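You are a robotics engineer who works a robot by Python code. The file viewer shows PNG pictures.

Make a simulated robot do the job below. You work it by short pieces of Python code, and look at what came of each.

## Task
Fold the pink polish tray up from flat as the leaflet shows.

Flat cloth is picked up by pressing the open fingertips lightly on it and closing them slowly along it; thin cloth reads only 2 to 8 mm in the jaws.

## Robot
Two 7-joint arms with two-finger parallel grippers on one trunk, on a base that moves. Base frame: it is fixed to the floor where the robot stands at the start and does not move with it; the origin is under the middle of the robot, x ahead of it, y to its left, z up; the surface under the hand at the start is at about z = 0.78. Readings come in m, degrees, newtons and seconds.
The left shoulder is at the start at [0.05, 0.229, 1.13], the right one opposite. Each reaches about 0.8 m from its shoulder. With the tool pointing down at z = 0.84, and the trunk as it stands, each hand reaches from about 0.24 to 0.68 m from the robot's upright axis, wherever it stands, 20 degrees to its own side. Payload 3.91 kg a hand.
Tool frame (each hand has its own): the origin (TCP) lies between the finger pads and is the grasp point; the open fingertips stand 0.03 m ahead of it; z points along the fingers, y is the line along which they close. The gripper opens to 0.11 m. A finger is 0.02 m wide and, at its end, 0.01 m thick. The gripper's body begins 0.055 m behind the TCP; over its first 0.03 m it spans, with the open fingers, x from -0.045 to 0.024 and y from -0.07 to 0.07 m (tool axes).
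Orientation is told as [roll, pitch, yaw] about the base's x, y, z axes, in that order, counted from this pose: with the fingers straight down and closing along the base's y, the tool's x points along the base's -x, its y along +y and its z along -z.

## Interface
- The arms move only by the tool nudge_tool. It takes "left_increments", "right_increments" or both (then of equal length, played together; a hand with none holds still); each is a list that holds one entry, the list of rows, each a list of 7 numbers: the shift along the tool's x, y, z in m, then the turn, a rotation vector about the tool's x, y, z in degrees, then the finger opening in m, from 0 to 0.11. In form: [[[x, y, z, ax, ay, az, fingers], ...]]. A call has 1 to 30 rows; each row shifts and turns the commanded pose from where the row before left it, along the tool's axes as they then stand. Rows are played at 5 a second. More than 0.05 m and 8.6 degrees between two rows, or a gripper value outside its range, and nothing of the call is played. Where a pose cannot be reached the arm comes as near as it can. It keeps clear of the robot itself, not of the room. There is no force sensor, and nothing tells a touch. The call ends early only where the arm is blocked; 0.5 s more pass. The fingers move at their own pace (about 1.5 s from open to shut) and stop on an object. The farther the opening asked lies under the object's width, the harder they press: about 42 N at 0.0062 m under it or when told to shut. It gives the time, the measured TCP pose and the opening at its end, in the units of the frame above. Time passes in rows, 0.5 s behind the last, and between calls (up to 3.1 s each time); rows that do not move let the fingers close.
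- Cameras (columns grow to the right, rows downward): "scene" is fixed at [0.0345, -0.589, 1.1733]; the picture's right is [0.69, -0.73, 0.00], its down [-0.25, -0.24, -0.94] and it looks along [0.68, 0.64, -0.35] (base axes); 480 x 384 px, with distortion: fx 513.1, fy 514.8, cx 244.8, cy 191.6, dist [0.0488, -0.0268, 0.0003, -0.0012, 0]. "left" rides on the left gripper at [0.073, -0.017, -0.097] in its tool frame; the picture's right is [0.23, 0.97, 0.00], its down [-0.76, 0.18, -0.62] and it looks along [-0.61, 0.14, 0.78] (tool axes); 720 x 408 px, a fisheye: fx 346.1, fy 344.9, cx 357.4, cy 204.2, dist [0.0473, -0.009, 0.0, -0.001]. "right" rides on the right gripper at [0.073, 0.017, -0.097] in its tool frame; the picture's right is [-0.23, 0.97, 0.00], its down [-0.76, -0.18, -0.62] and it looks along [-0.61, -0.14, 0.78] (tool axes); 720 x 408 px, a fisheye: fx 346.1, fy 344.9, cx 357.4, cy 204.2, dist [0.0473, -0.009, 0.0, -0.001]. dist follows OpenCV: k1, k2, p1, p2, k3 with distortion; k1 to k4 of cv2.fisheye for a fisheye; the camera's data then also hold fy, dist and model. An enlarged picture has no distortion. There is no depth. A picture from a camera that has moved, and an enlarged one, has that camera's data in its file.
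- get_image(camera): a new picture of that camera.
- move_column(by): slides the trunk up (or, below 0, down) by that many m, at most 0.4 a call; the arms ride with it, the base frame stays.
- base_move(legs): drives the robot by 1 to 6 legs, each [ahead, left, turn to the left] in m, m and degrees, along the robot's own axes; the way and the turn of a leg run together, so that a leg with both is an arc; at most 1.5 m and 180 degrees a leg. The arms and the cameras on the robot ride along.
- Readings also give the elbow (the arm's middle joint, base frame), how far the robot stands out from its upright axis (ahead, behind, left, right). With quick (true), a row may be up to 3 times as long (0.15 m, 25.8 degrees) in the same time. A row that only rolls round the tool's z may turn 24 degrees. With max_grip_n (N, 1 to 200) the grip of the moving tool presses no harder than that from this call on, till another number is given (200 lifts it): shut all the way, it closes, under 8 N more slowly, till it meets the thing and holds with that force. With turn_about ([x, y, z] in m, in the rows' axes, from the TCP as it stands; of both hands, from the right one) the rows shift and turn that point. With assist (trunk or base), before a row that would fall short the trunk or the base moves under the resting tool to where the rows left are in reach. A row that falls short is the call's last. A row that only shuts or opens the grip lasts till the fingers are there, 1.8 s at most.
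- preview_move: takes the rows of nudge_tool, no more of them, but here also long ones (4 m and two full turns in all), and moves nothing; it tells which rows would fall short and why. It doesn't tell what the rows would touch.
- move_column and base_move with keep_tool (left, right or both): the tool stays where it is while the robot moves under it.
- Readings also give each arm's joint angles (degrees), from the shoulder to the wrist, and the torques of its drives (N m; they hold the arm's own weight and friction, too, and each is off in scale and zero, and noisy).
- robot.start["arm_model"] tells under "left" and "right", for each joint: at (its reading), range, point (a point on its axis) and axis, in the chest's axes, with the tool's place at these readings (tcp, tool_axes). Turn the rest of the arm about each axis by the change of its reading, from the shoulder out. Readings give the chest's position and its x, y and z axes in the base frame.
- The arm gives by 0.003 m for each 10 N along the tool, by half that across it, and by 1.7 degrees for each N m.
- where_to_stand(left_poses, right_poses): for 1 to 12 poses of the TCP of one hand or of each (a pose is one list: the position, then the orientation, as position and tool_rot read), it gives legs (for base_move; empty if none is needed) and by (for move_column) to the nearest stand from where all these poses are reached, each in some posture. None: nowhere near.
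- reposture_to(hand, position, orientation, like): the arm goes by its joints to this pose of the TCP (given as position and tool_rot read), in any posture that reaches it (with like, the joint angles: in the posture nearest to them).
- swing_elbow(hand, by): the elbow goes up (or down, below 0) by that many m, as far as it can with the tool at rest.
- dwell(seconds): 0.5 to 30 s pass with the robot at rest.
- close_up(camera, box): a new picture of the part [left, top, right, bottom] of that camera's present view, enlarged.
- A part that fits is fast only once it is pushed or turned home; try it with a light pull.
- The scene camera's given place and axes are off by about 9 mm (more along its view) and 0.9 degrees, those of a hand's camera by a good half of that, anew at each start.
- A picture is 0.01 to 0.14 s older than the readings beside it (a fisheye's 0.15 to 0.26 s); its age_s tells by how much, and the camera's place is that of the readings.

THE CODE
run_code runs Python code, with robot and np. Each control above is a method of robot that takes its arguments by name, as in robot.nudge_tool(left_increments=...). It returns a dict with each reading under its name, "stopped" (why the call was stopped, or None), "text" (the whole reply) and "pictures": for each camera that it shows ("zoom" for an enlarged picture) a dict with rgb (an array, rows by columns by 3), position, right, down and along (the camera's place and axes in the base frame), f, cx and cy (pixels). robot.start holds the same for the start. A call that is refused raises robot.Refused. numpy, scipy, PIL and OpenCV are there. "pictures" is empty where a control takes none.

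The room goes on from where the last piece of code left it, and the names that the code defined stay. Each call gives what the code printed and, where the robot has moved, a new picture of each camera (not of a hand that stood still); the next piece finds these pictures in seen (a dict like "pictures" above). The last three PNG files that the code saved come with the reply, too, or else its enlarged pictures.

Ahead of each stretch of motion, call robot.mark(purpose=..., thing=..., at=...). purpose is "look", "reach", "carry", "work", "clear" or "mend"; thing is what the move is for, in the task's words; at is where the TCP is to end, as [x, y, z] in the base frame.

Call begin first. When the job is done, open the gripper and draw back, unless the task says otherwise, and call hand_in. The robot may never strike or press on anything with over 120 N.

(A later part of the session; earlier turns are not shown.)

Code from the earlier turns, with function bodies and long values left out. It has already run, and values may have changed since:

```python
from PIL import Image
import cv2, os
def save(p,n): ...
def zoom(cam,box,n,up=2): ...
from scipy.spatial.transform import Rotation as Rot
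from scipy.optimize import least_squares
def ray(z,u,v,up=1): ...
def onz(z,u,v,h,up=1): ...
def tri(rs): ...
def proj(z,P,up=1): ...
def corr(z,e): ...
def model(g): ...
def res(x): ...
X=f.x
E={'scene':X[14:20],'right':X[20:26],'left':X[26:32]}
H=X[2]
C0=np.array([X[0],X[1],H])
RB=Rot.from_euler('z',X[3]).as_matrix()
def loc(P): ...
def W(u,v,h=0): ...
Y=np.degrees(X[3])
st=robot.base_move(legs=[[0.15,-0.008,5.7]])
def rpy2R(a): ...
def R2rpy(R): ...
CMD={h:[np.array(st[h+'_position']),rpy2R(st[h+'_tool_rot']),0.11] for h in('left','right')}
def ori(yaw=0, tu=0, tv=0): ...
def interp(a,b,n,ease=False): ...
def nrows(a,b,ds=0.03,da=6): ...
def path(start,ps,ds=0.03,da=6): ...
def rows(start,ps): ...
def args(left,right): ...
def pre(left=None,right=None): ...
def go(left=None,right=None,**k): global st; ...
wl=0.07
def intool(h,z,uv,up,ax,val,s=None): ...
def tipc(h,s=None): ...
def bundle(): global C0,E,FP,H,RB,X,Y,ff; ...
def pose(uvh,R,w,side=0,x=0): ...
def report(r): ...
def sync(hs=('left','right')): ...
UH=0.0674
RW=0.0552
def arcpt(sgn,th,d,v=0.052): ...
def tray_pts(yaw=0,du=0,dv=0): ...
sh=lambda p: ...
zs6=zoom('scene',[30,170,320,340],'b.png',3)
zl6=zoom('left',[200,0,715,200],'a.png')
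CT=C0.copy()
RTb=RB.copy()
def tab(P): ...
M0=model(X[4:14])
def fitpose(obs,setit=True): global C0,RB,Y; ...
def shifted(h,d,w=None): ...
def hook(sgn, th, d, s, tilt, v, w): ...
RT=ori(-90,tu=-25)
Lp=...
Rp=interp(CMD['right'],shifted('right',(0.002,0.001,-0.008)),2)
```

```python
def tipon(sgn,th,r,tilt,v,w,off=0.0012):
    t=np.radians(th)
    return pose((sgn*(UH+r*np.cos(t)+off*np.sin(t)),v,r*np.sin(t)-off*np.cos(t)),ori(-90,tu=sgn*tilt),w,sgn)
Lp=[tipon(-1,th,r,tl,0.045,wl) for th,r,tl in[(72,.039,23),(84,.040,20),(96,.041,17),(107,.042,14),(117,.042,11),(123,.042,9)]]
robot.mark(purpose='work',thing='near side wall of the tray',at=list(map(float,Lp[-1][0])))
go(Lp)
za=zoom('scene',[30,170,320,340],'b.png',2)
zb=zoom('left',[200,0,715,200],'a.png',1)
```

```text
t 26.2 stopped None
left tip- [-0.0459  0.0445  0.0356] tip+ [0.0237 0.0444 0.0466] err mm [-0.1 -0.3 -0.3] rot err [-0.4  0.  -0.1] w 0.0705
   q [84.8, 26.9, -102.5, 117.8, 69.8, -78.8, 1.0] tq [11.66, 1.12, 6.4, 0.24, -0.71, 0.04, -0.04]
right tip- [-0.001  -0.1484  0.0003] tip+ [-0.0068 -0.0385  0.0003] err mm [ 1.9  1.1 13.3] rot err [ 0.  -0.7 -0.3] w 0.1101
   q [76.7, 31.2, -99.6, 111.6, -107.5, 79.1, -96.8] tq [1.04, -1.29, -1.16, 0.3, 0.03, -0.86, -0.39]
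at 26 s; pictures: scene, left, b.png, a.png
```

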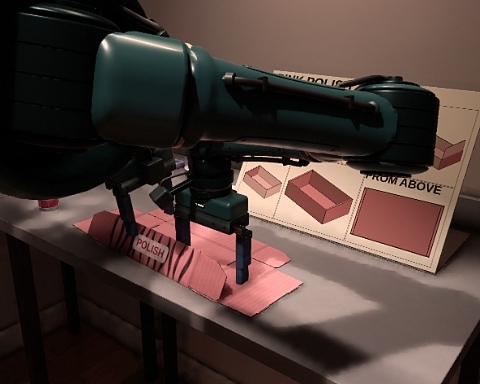

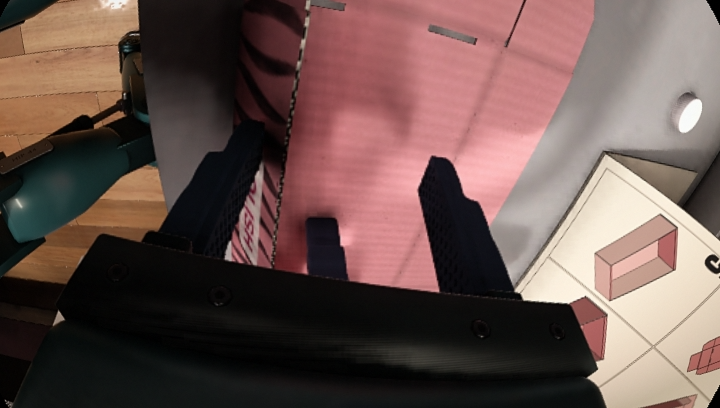

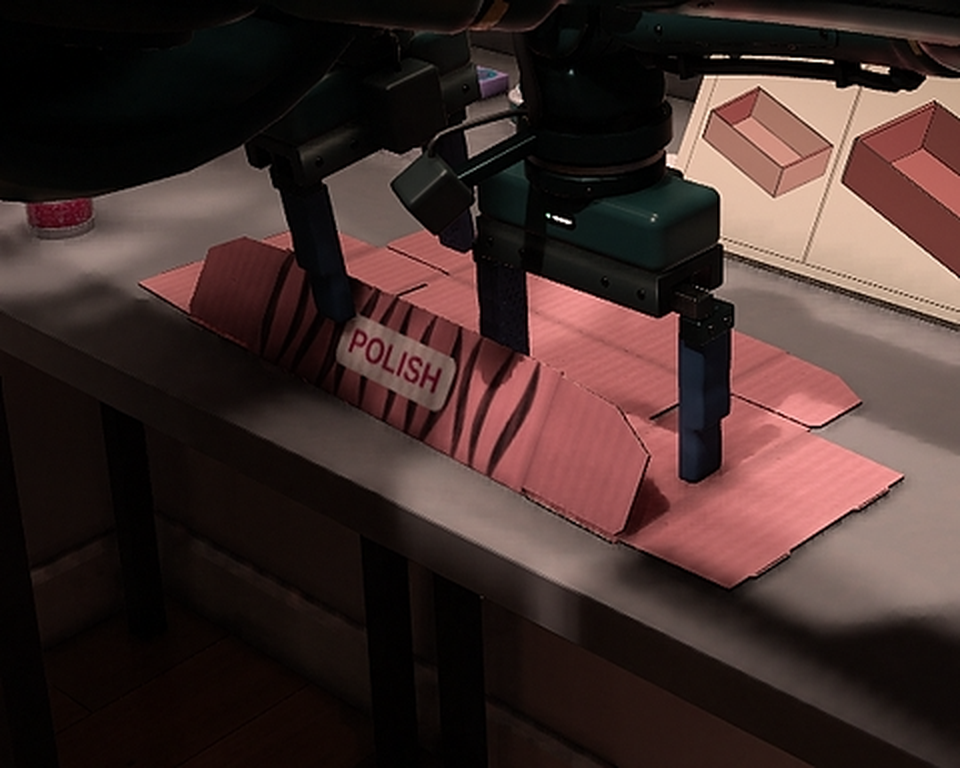

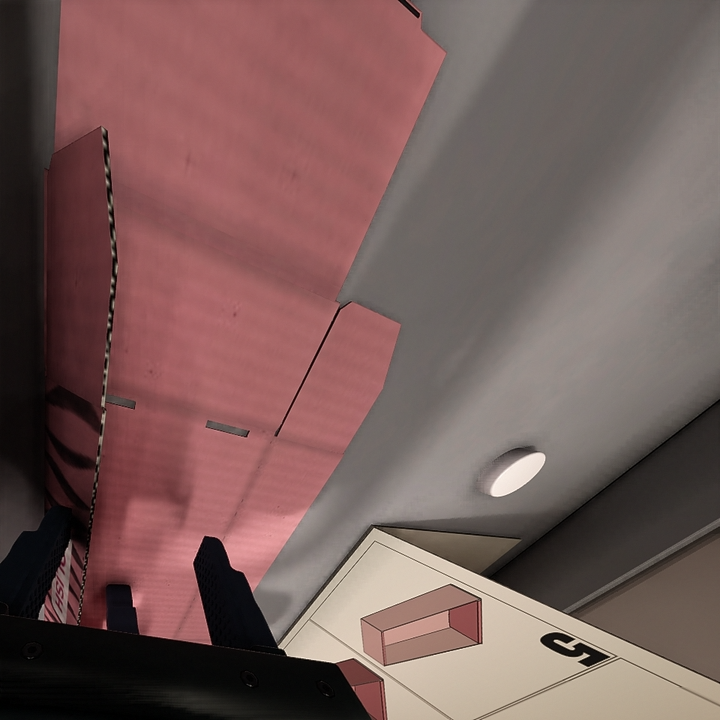

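```python
UH=0.066; RW=0.0566; VE=0.106; LE=0.0576; LS=0.0042; LF=0.0554
ANG=dict(N=120,F=0,NL=0,NR=0,FL=0,FR=0,L=0,Ls=0,Lf=0,R=0,Rs=0,Rf=0)
def panels(A):
    out={'base':np.array([[-UH,-VE,0],[UH,-VE,0],[UH,VE,0],[-UH,VE,0]])}
    for n,s in(('N',-1),('F',1)):
        t=np.radians(A[n]); o=np.array([s*UH,0,0]); d=np.array([s*np.cos(t),0,np.sin(t)]); nn=np.array([-s*np.sin(t),0,np.cos(t)]); ev=np.array([0,1.,0])
        out[n]=np.array([o-.104*ev,o-.104*ev+RW*d,o+.104*ev+RW*d,o+.104*ev])
        for e,sv in(('L',1),('R',-1)):
            a=np.radians(A[n+e]); dd=sv*ev*np.cos(a)+nn*np.sin(a); oo=o+sv*.104*ev
            out[n+e]=np.array([oo+d*p+dd*l for p,l in[(.0018,0),(.0555,0),(.0531,.0363),(.0396,.0614),(.006,.0614),(.002,.0574)]])
    for e,sv in(('L',1),('R',-1)):
        p=np.array([0,sv*VE,0]); t=0; eu=np.array([1.,0,0])
        for k,l,w0,w1 in((e,LE,.0665,.0668),(e+'s',LS,.0638,.0636),(e+'f',LF,.0636,.0608)):
            t+=np.radians(A[k]); q=p+l*np.array([0,sv*np.cos(t),np.sin(t)])
            out[k]=np.array([p-w0*eu,q-w1*eu,q+w1*eu,p+w0*eu]); p=q
    return out
def overlay(c,z,n,A=None,up=2):
    A=A or ANG; q=corr(z,E[c]); im=np.array(Image.fromarray(z['rgb']).resize((z['rgb'].shape[1]*up,z['rgb'].shape[0]*up),Image.LANCZOS))
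    for k,P in panels(A).items():
        uv=proj(q,(C0+P@RB.T),up)
        if np.all(((C0+P@RB.T)-q['position'])@q['along']>0.01): cv2.polylines(im,[np.round(uv*8).astype(np.int32)],True,(0,255,0),1,cv2.LINE_AA,3)
    save(im,n)
def onv(c,z,uv,up,val,ax=1):
    o,d=ray(corr(z,E[c]),*uv,up); o=loc(o); d=RB.T@d; return o+d*(val-o[ax])/d[ax]
p=onv('left',zb,(104,127),1,0.1654); print(p,np.degrees(np.arctan2(p[2],-(p[0]+UH))))
Lp=[tipon(-1,th,r,tl,0.045,wl) for th,r,tl in[(110,.042,8),(95,.042,6),(80,.043,4)]]
robot.mark(purpose='clear',thing='near side wall of the tray',at=list(map(float,Lp[-1][0])))
go(Lp)
za=zoom('scene',[30,170,320,340],'b.png',2)
zb=zoom('left',[200,0,715,200],'a.png',1)
```

```text
[-0.0477  0.1654  0.0321] 119.71195405998381
t 28.0 stopped None
left tip- [-0.0744  0.0447  0.0417] tip+ [-0.0041  0.0447  0.047 ] err mm [ 0.3 -0.2 -0.3] rot err [-0.1 -0.3 -0. ] w 0.0705
   q [84.4, 27.2, -101.4, 119.8, 74.4, -80.4, 1.5] tq [10.74, -0.39, 5.93, 0.23, -0.29, -0.11, 0.02]
right tip- [-0.001  -0.1484  0.0003] tip+ [-0.0068 -0.0385  0.0003] err mm [ 1.9  1.1 13.3] rot err [ 0.  -0.7 -0.3] w 0.1101
   q [76.7, 31.2, -99.6, 111.6, -107.4, 79.1, -96.9] tq [1.78, -0.98, -1.26, -0.21, -0.01, -0.86, -0.36]
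at 28 s; pictures: scene, left, b.png, a.png
```

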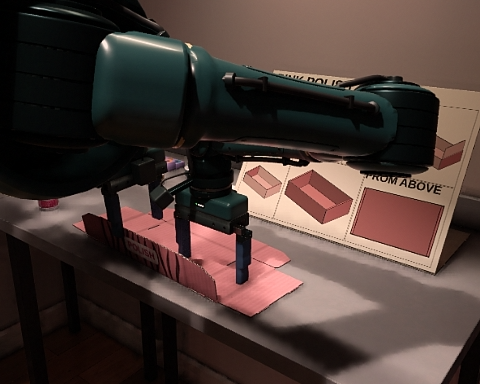

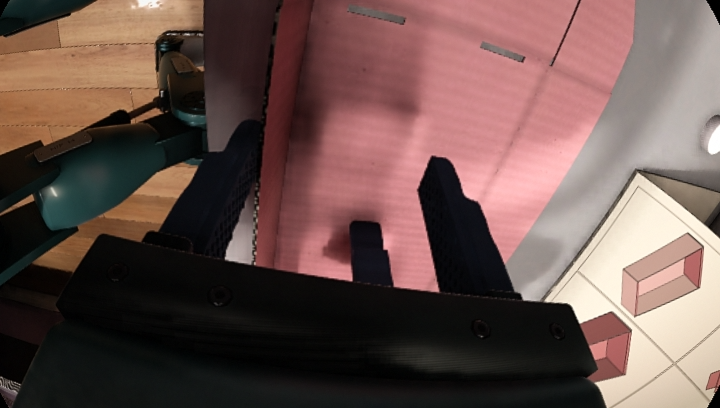

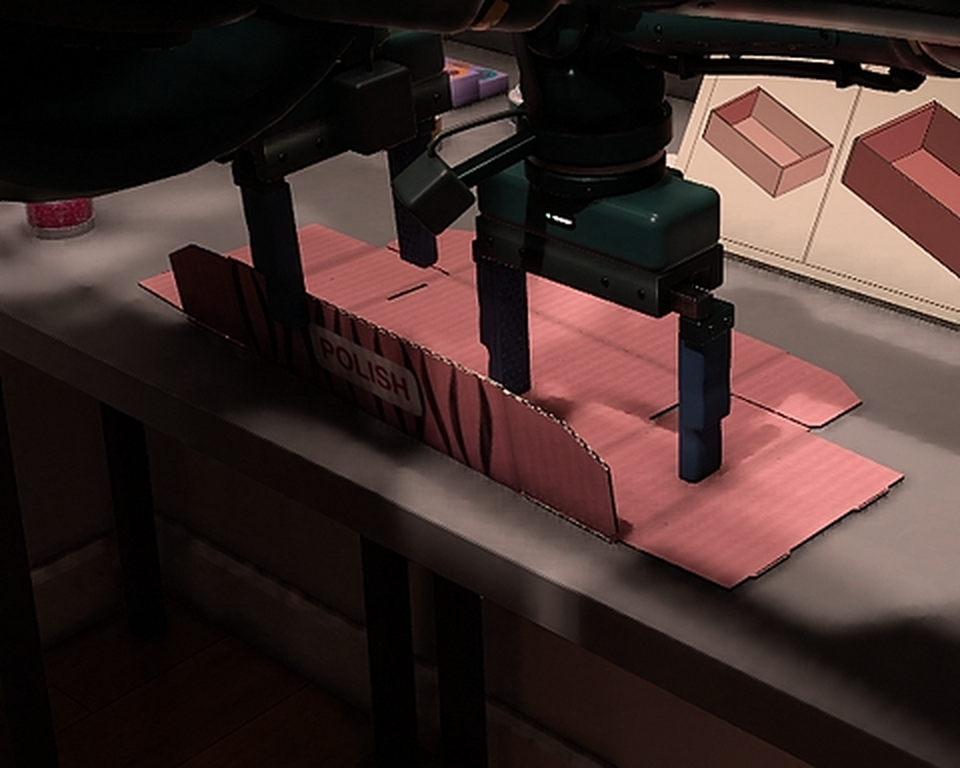

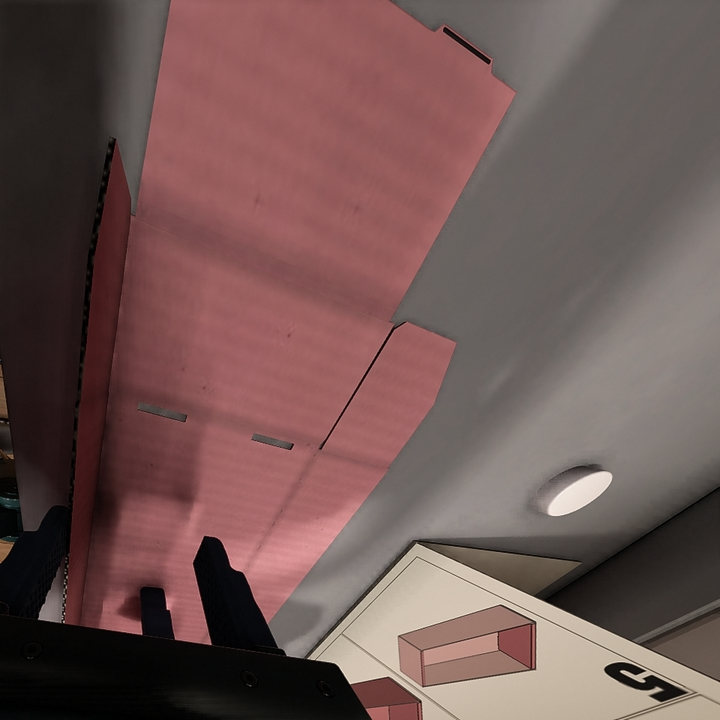

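```python
p=onv('left',zb,(115,138),1,0.1654); print(p,np.degrees(np.arctan2(p[2],-(p[0]+UH))))
ANG['N']=82
overlay('left',zb,'a.png'); zoom('left',[215,110,315,210],'b.png',1)
```

```text
[-0.0706  0.1654  0.035 ] 82.54344739024357
at 28 s; pictures: a.png, b.png
```

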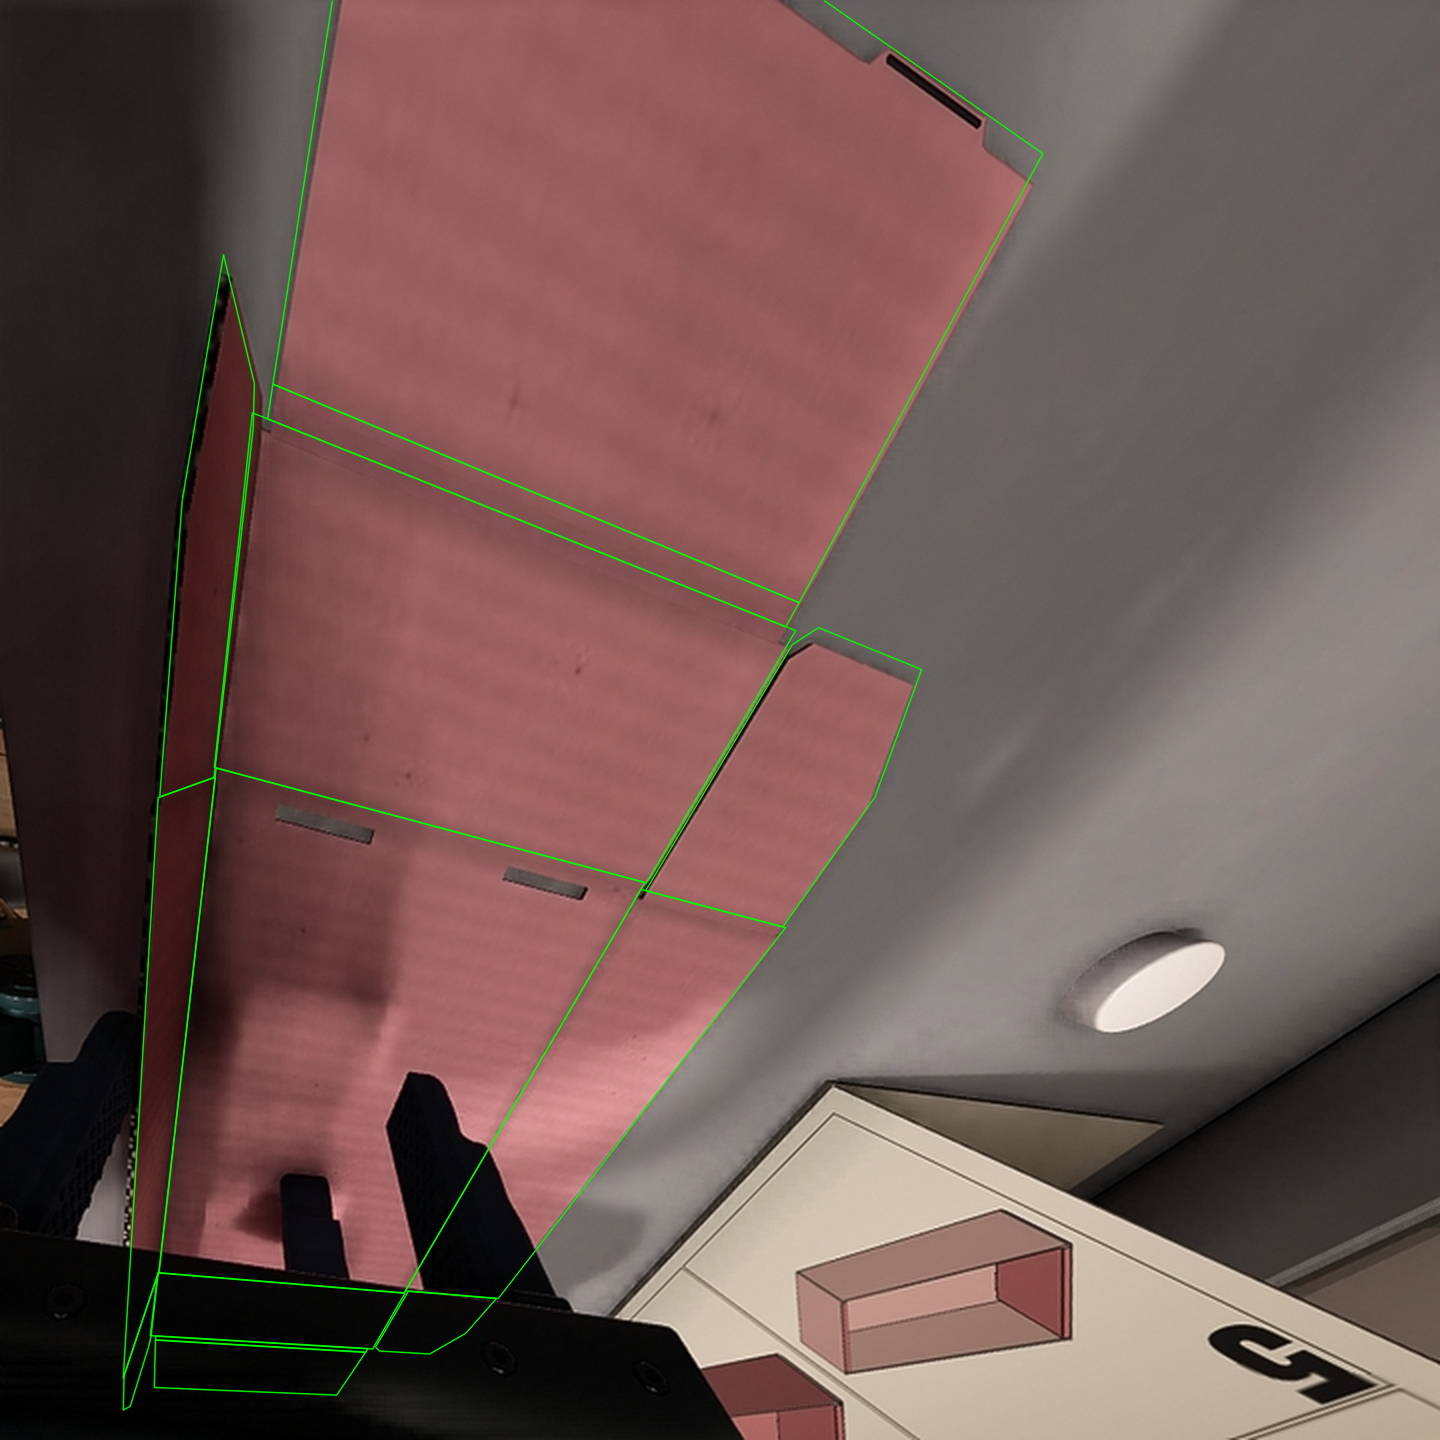

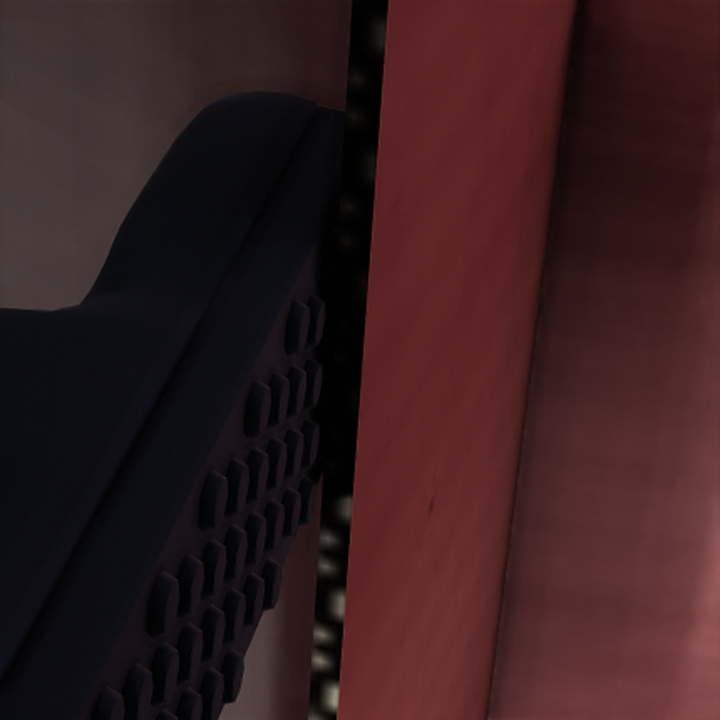

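```python
Lp=[tipon(-1,th,r,tl,0.045,wl) for th,r,tl in[(98,.042,5),(116,.042,6),(130,.042,7),(139,.043,8),(143,.043,8),(143,.043,8),(128,.043,6),(110,.043,3)]]
Lp+=[pose((-0.070,0.052,0.042),ori(-90),wl,-1),pose((-0.086,0.06,0.038),ori(-90),0.06,-1)]
robot.mark(purpose='work',thing='near side wall of the tray',at=list(map(float,Lp[4][0])))
go(Lp)
zb=zoom('left',[200,0,715,200],'a.png',2)
za=zoom('scene',[30,170,320,340],'b.png',2)
```

```text
t 30.7 stopped None
left tip- [-0.0847  0.0603  0.0374] tip+ [-0.0242  0.0603  0.0379] err mm [ 1.3  0.4 -0.4] rot err [-0.2 -0.4 -0. ] w 0.0605
   q [83.8, 30.2, -101.9, 121.1, 77.2, -79.9, -0.5] tq [10.72, -0.36, 5.88, 0.5, 0.06, -0.18, -0.08]
right tip- [-0.001  -0.1484  0.0003] tip+ [-0.0069 -0.0385  0.0003] err mm [ 1.9  1.1 13.3] rot err [ 0.  -0.6 -0.2] w 0.1101
   q [76.8, 31.2, -99.5, 111.7, -107.3, 79.2, -96.9] tq [1.45, -1.28, -1.3, 0.4, 0.01, -0.77, -0.26]
at 31 s; pictures: scene, left, a.png, b.png
```

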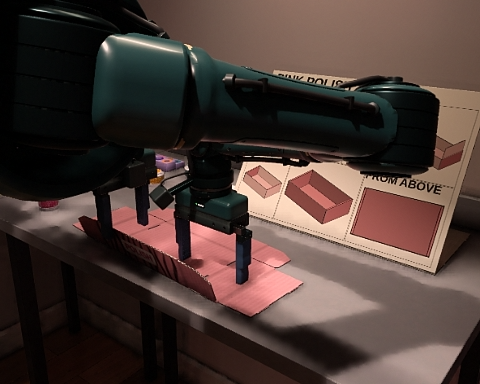

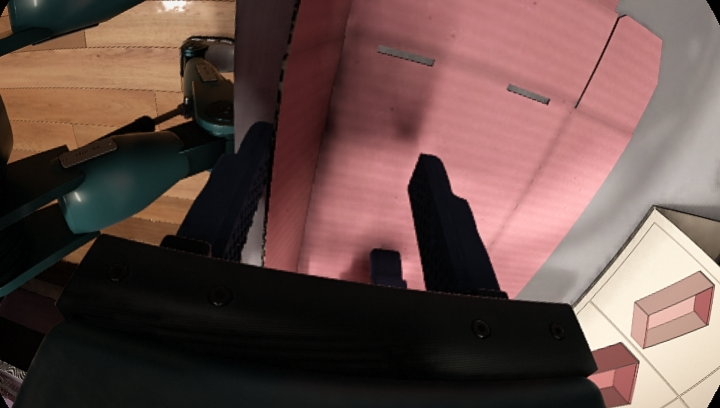

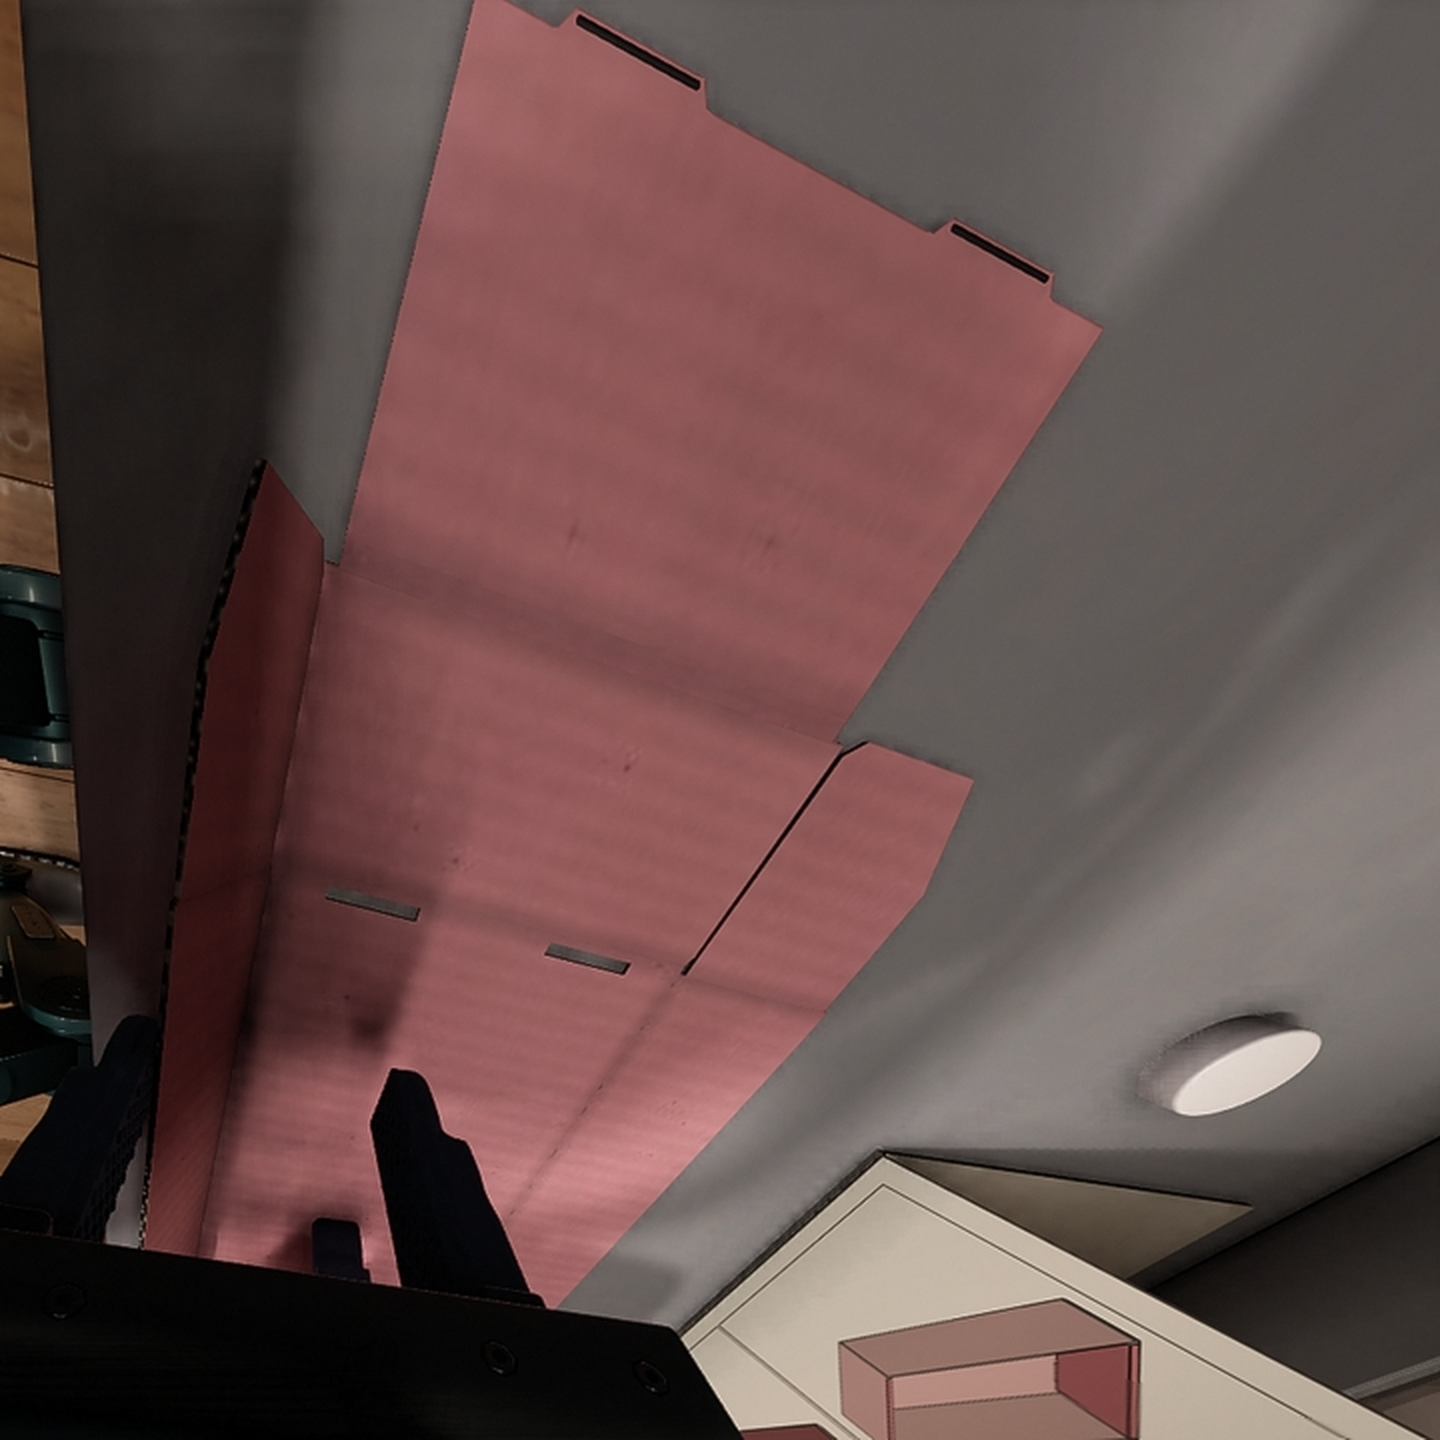

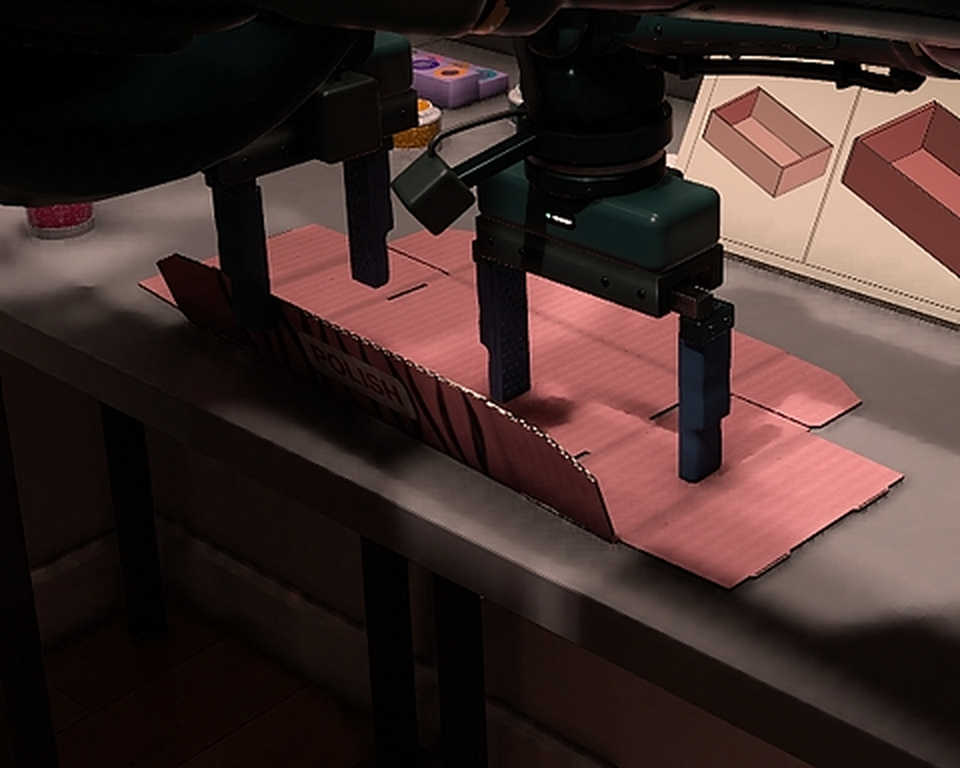

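```python
Lp=[pose((-0.092,0.06,0.033),ori(-90,tu=-7),0.06,-1),pose((-0.098,0.06,0.026),ori(-90,tu=-14),0.06,-1)]
robot.mark(purpose='clear',thing='near side wall of the tray',at=list(map(float,Lp[-1][0])))
go(Lp)
zb=zoom('left',[200,0,715,200],'a.png',2)
za=zoom('scene',[30,170,320,340],'b.png',2)
```

```text
t 31.5 stopped None
left tip- [-0.0967  0.0596  0.024 ] tip+ [-0.0379  0.0595  0.039 ] err mm [ 1.5 -0.3 -1.8] rot err [-0.3 -0.3 -0.1] w 0.0607
   q [82.7, 29.1, -107.0, 132.2, 57.2, -82.6, 15.0] tq [10.27, 0.83, 5.54, 1.66, -0.1, -0.26, -0.05]
right tip- [-0.0009 -0.1484  0.0003] tip+ [-0.0068 -0.0385  0.0003] err mm [ 1.9  1.1 13.3] rot err [ 0.  -0.7 -0.2] w 0.1101
   q [76.8, 31.2, -99.5, 111.7, -107.3, 79.2, -96.9] tq [1.79, -1.04, -0.85, -0.41, -0.04, -0.66, -0.29]
at 32 s; pictures: scene, left, a.png, b.png
```

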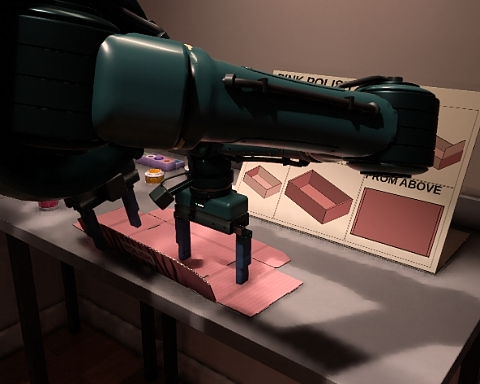

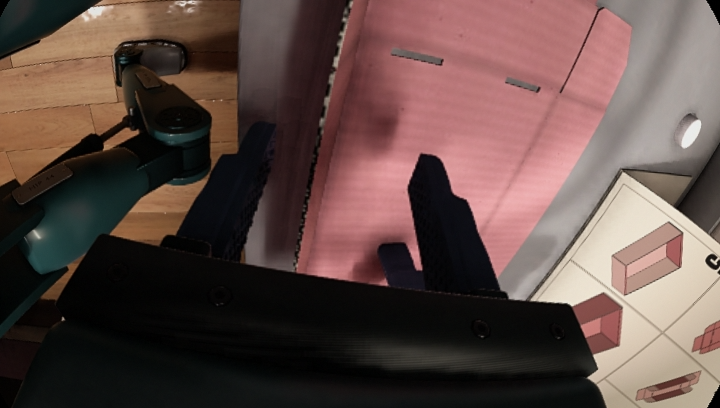

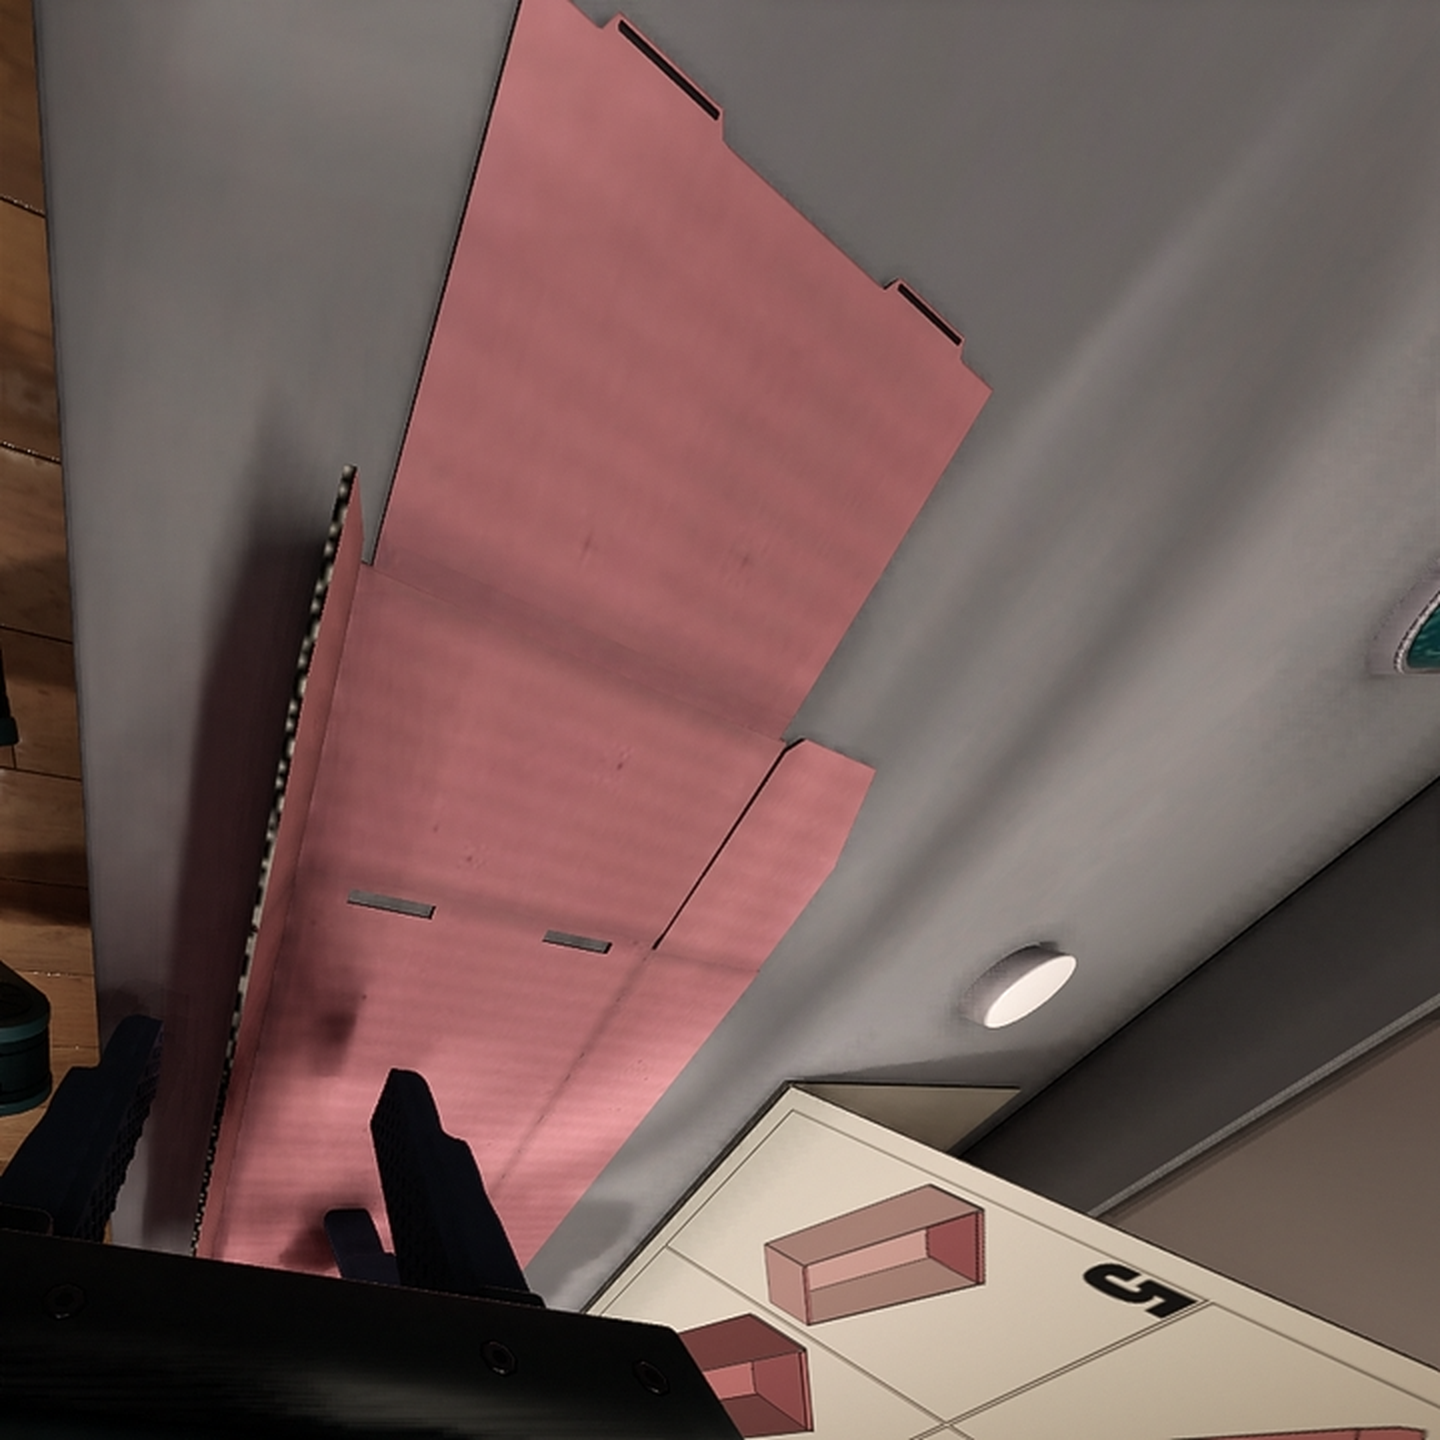

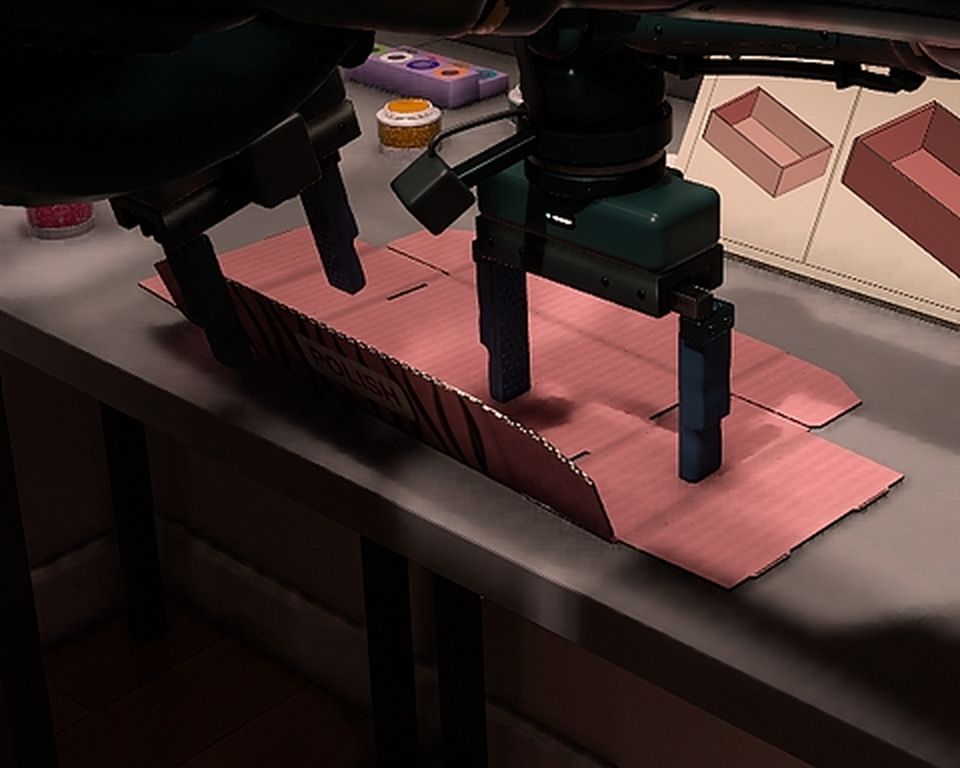

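```python
fitpose([('left',zb,dict(FL=(655,948),eFL1=(875,770),LtF=(992,389),FwL=(759,971),eFL2=(836,866)),2),('scene',za,dict(RtN=(733,586),RtF=(905,476),eFR1=(862,403),LtN=(138,285),FL=(449,274)),2)])
p=onv('left',zb,(356,467),2,0.1654); print(p,np.degrees(np.arctan2(p[2],-(p[0]+UH))))
p=onv('scene',za,(596,482),2,-0.1654); print(p,np.degrees(np.arctan2(p[2],-(p[0]+UH))))
ANG['N']=68
r=robot.get_image(camera='scene'); print(r['time'] if 'time' in r else r['text'])
zc=zoom('scene',[150,240,250,320],'b.png',2); overlay('scene',zc,'b.png')
```

```text
pose [0.5338 0.0458] 1.968506405121834 table uv [-0.0367  0.0017] res [ 1. -5. -2. -4. -0.  2. -2. -5. -5. -4. -2.  2.  1. -1.  2. -3.  5. -5.  3. -2.]
[-0.0818  0.1654  0.0286] 61.05312839429865
[-0.0808 -0.1654  0.0349] 66.97783349654014
taken
at 32 s; pictures: b.png
```

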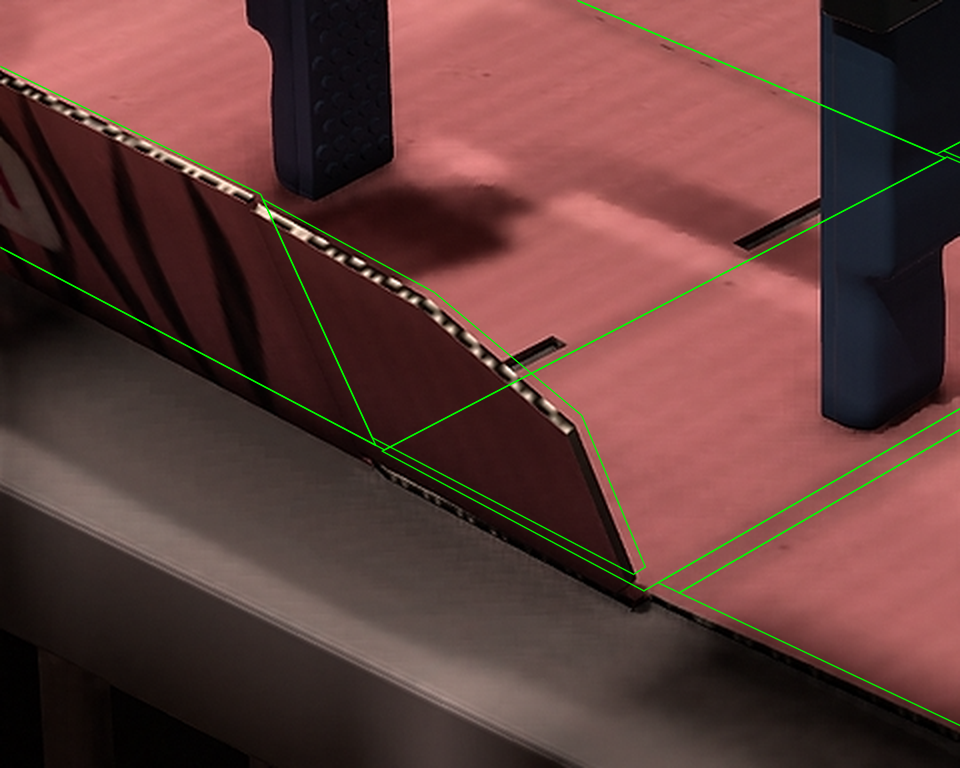

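```python
def grip_near(tilt,r=0.012,v=0.065,w=0.0,lift=0.0):
    # pinch of the near wall, tool in the wall's plane, tilt = lean outwards
    a=np.radians(tilt); R=ori(-90,tu=-tilt)
    return pose((-UH-r*np.sin(a)-0.00075*np.cos(a),v,r*np.cos(a)-0.00075*np.sin(a)+lift),R,w)
Lp=interp(CMD['left'],grip_near(23,0.024,w=0.035),4)+[grip_near(23,0.017,w=0.022),grip_near(23,0.0135,w=0.012),grip_near(23,0.013,w=0.0)]
RF=ori(-90,tu=28)
up=shifted('right',(0.004,0,0.04))
mid=pose((0.06,-0.10,0.06),ori(-45,tu=12),0.11)
endp=pose((0.137,-0.088,0.02),RF,0.11,1); end2=pose((0.134,-0.088,0.006),RF,0.11,1)
Rp=interp(CMD['right'],up,2)+interp(up,mid,6)+interp(mid,endp,7)+interp(endp,end2,2)
r=robot.preview_move(**args(Lp,Rp)); print(r['text'])
Lt=Lp+interp(Lp[-1],grip_near(43,0.013,lift=0.001),4)
r=robot.preview_move(**args(Lt,Rp)); print(r['text'])
print(max(np.linalg.norm(x[3:6]) for x in rows(CMD['right'],Rp)))
```

```text
every row is in reach
every row is in reach
8.387543339276107
at 32 s; pictures: scene
```

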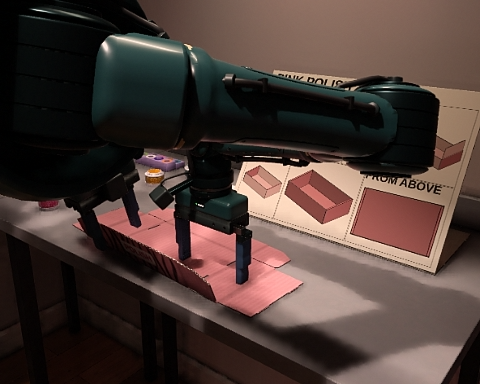

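```python
Lp=interp(CMD['left'],grip_near(23,0.024,w=0.035),4)+[grip_near(23,0.018,w=0.022),grip_near(23,0.0145,w=0.012),grip_near(23,0.014,w=0.0)]
Lp+= [Lp[-1]]*7
Lp+=interp(Lp[-1],grip_near(41,0.014,lift=0.002),4)
robot.mark(purpose='reach',thing='far side wall of the tray',at=list(map(float,Rp[-1][0])))
go(Lp,Rp,max_grip_n=25)
zr_=zoom('right',[100,0,620,300],'a.png',1)
za=zoom('scene',[60,150,350,340],'b.png',3)
```

```text
t 36.0 stopped None
left tip- [-0.0747  0.0627  0.011 ] tip+ [-0.0739  0.0627  0.0117] err mm [ 1.5 -2.2 -0.7] rot err [-0.2  0.1  0. ] w 0.0011
   q [73.2, 22.1, -124.4, 138.1, 14.1, -99.7, 33.2] tq [8.56, -0.55, 3.93, 2.89, -0.59, -0.57, 0.0]
right tip- [ 0.0368 -0.0886  0.0583] tip+ [ 0.1342 -0.0884  0.0067] err mm [ 0.  -0.5  0.7] rot err [ 0.  -0.1  0.1] w 0.1102
   q [77.1, 14.4, -91.3, 58.6, -77.7, 98.3, -41.6] tq [11.06, -0.57, 4.4, 0.65, 0.26, 0.09, 0.02]
at 36 s; pictures: scene, right, left, a.png, b.png
```

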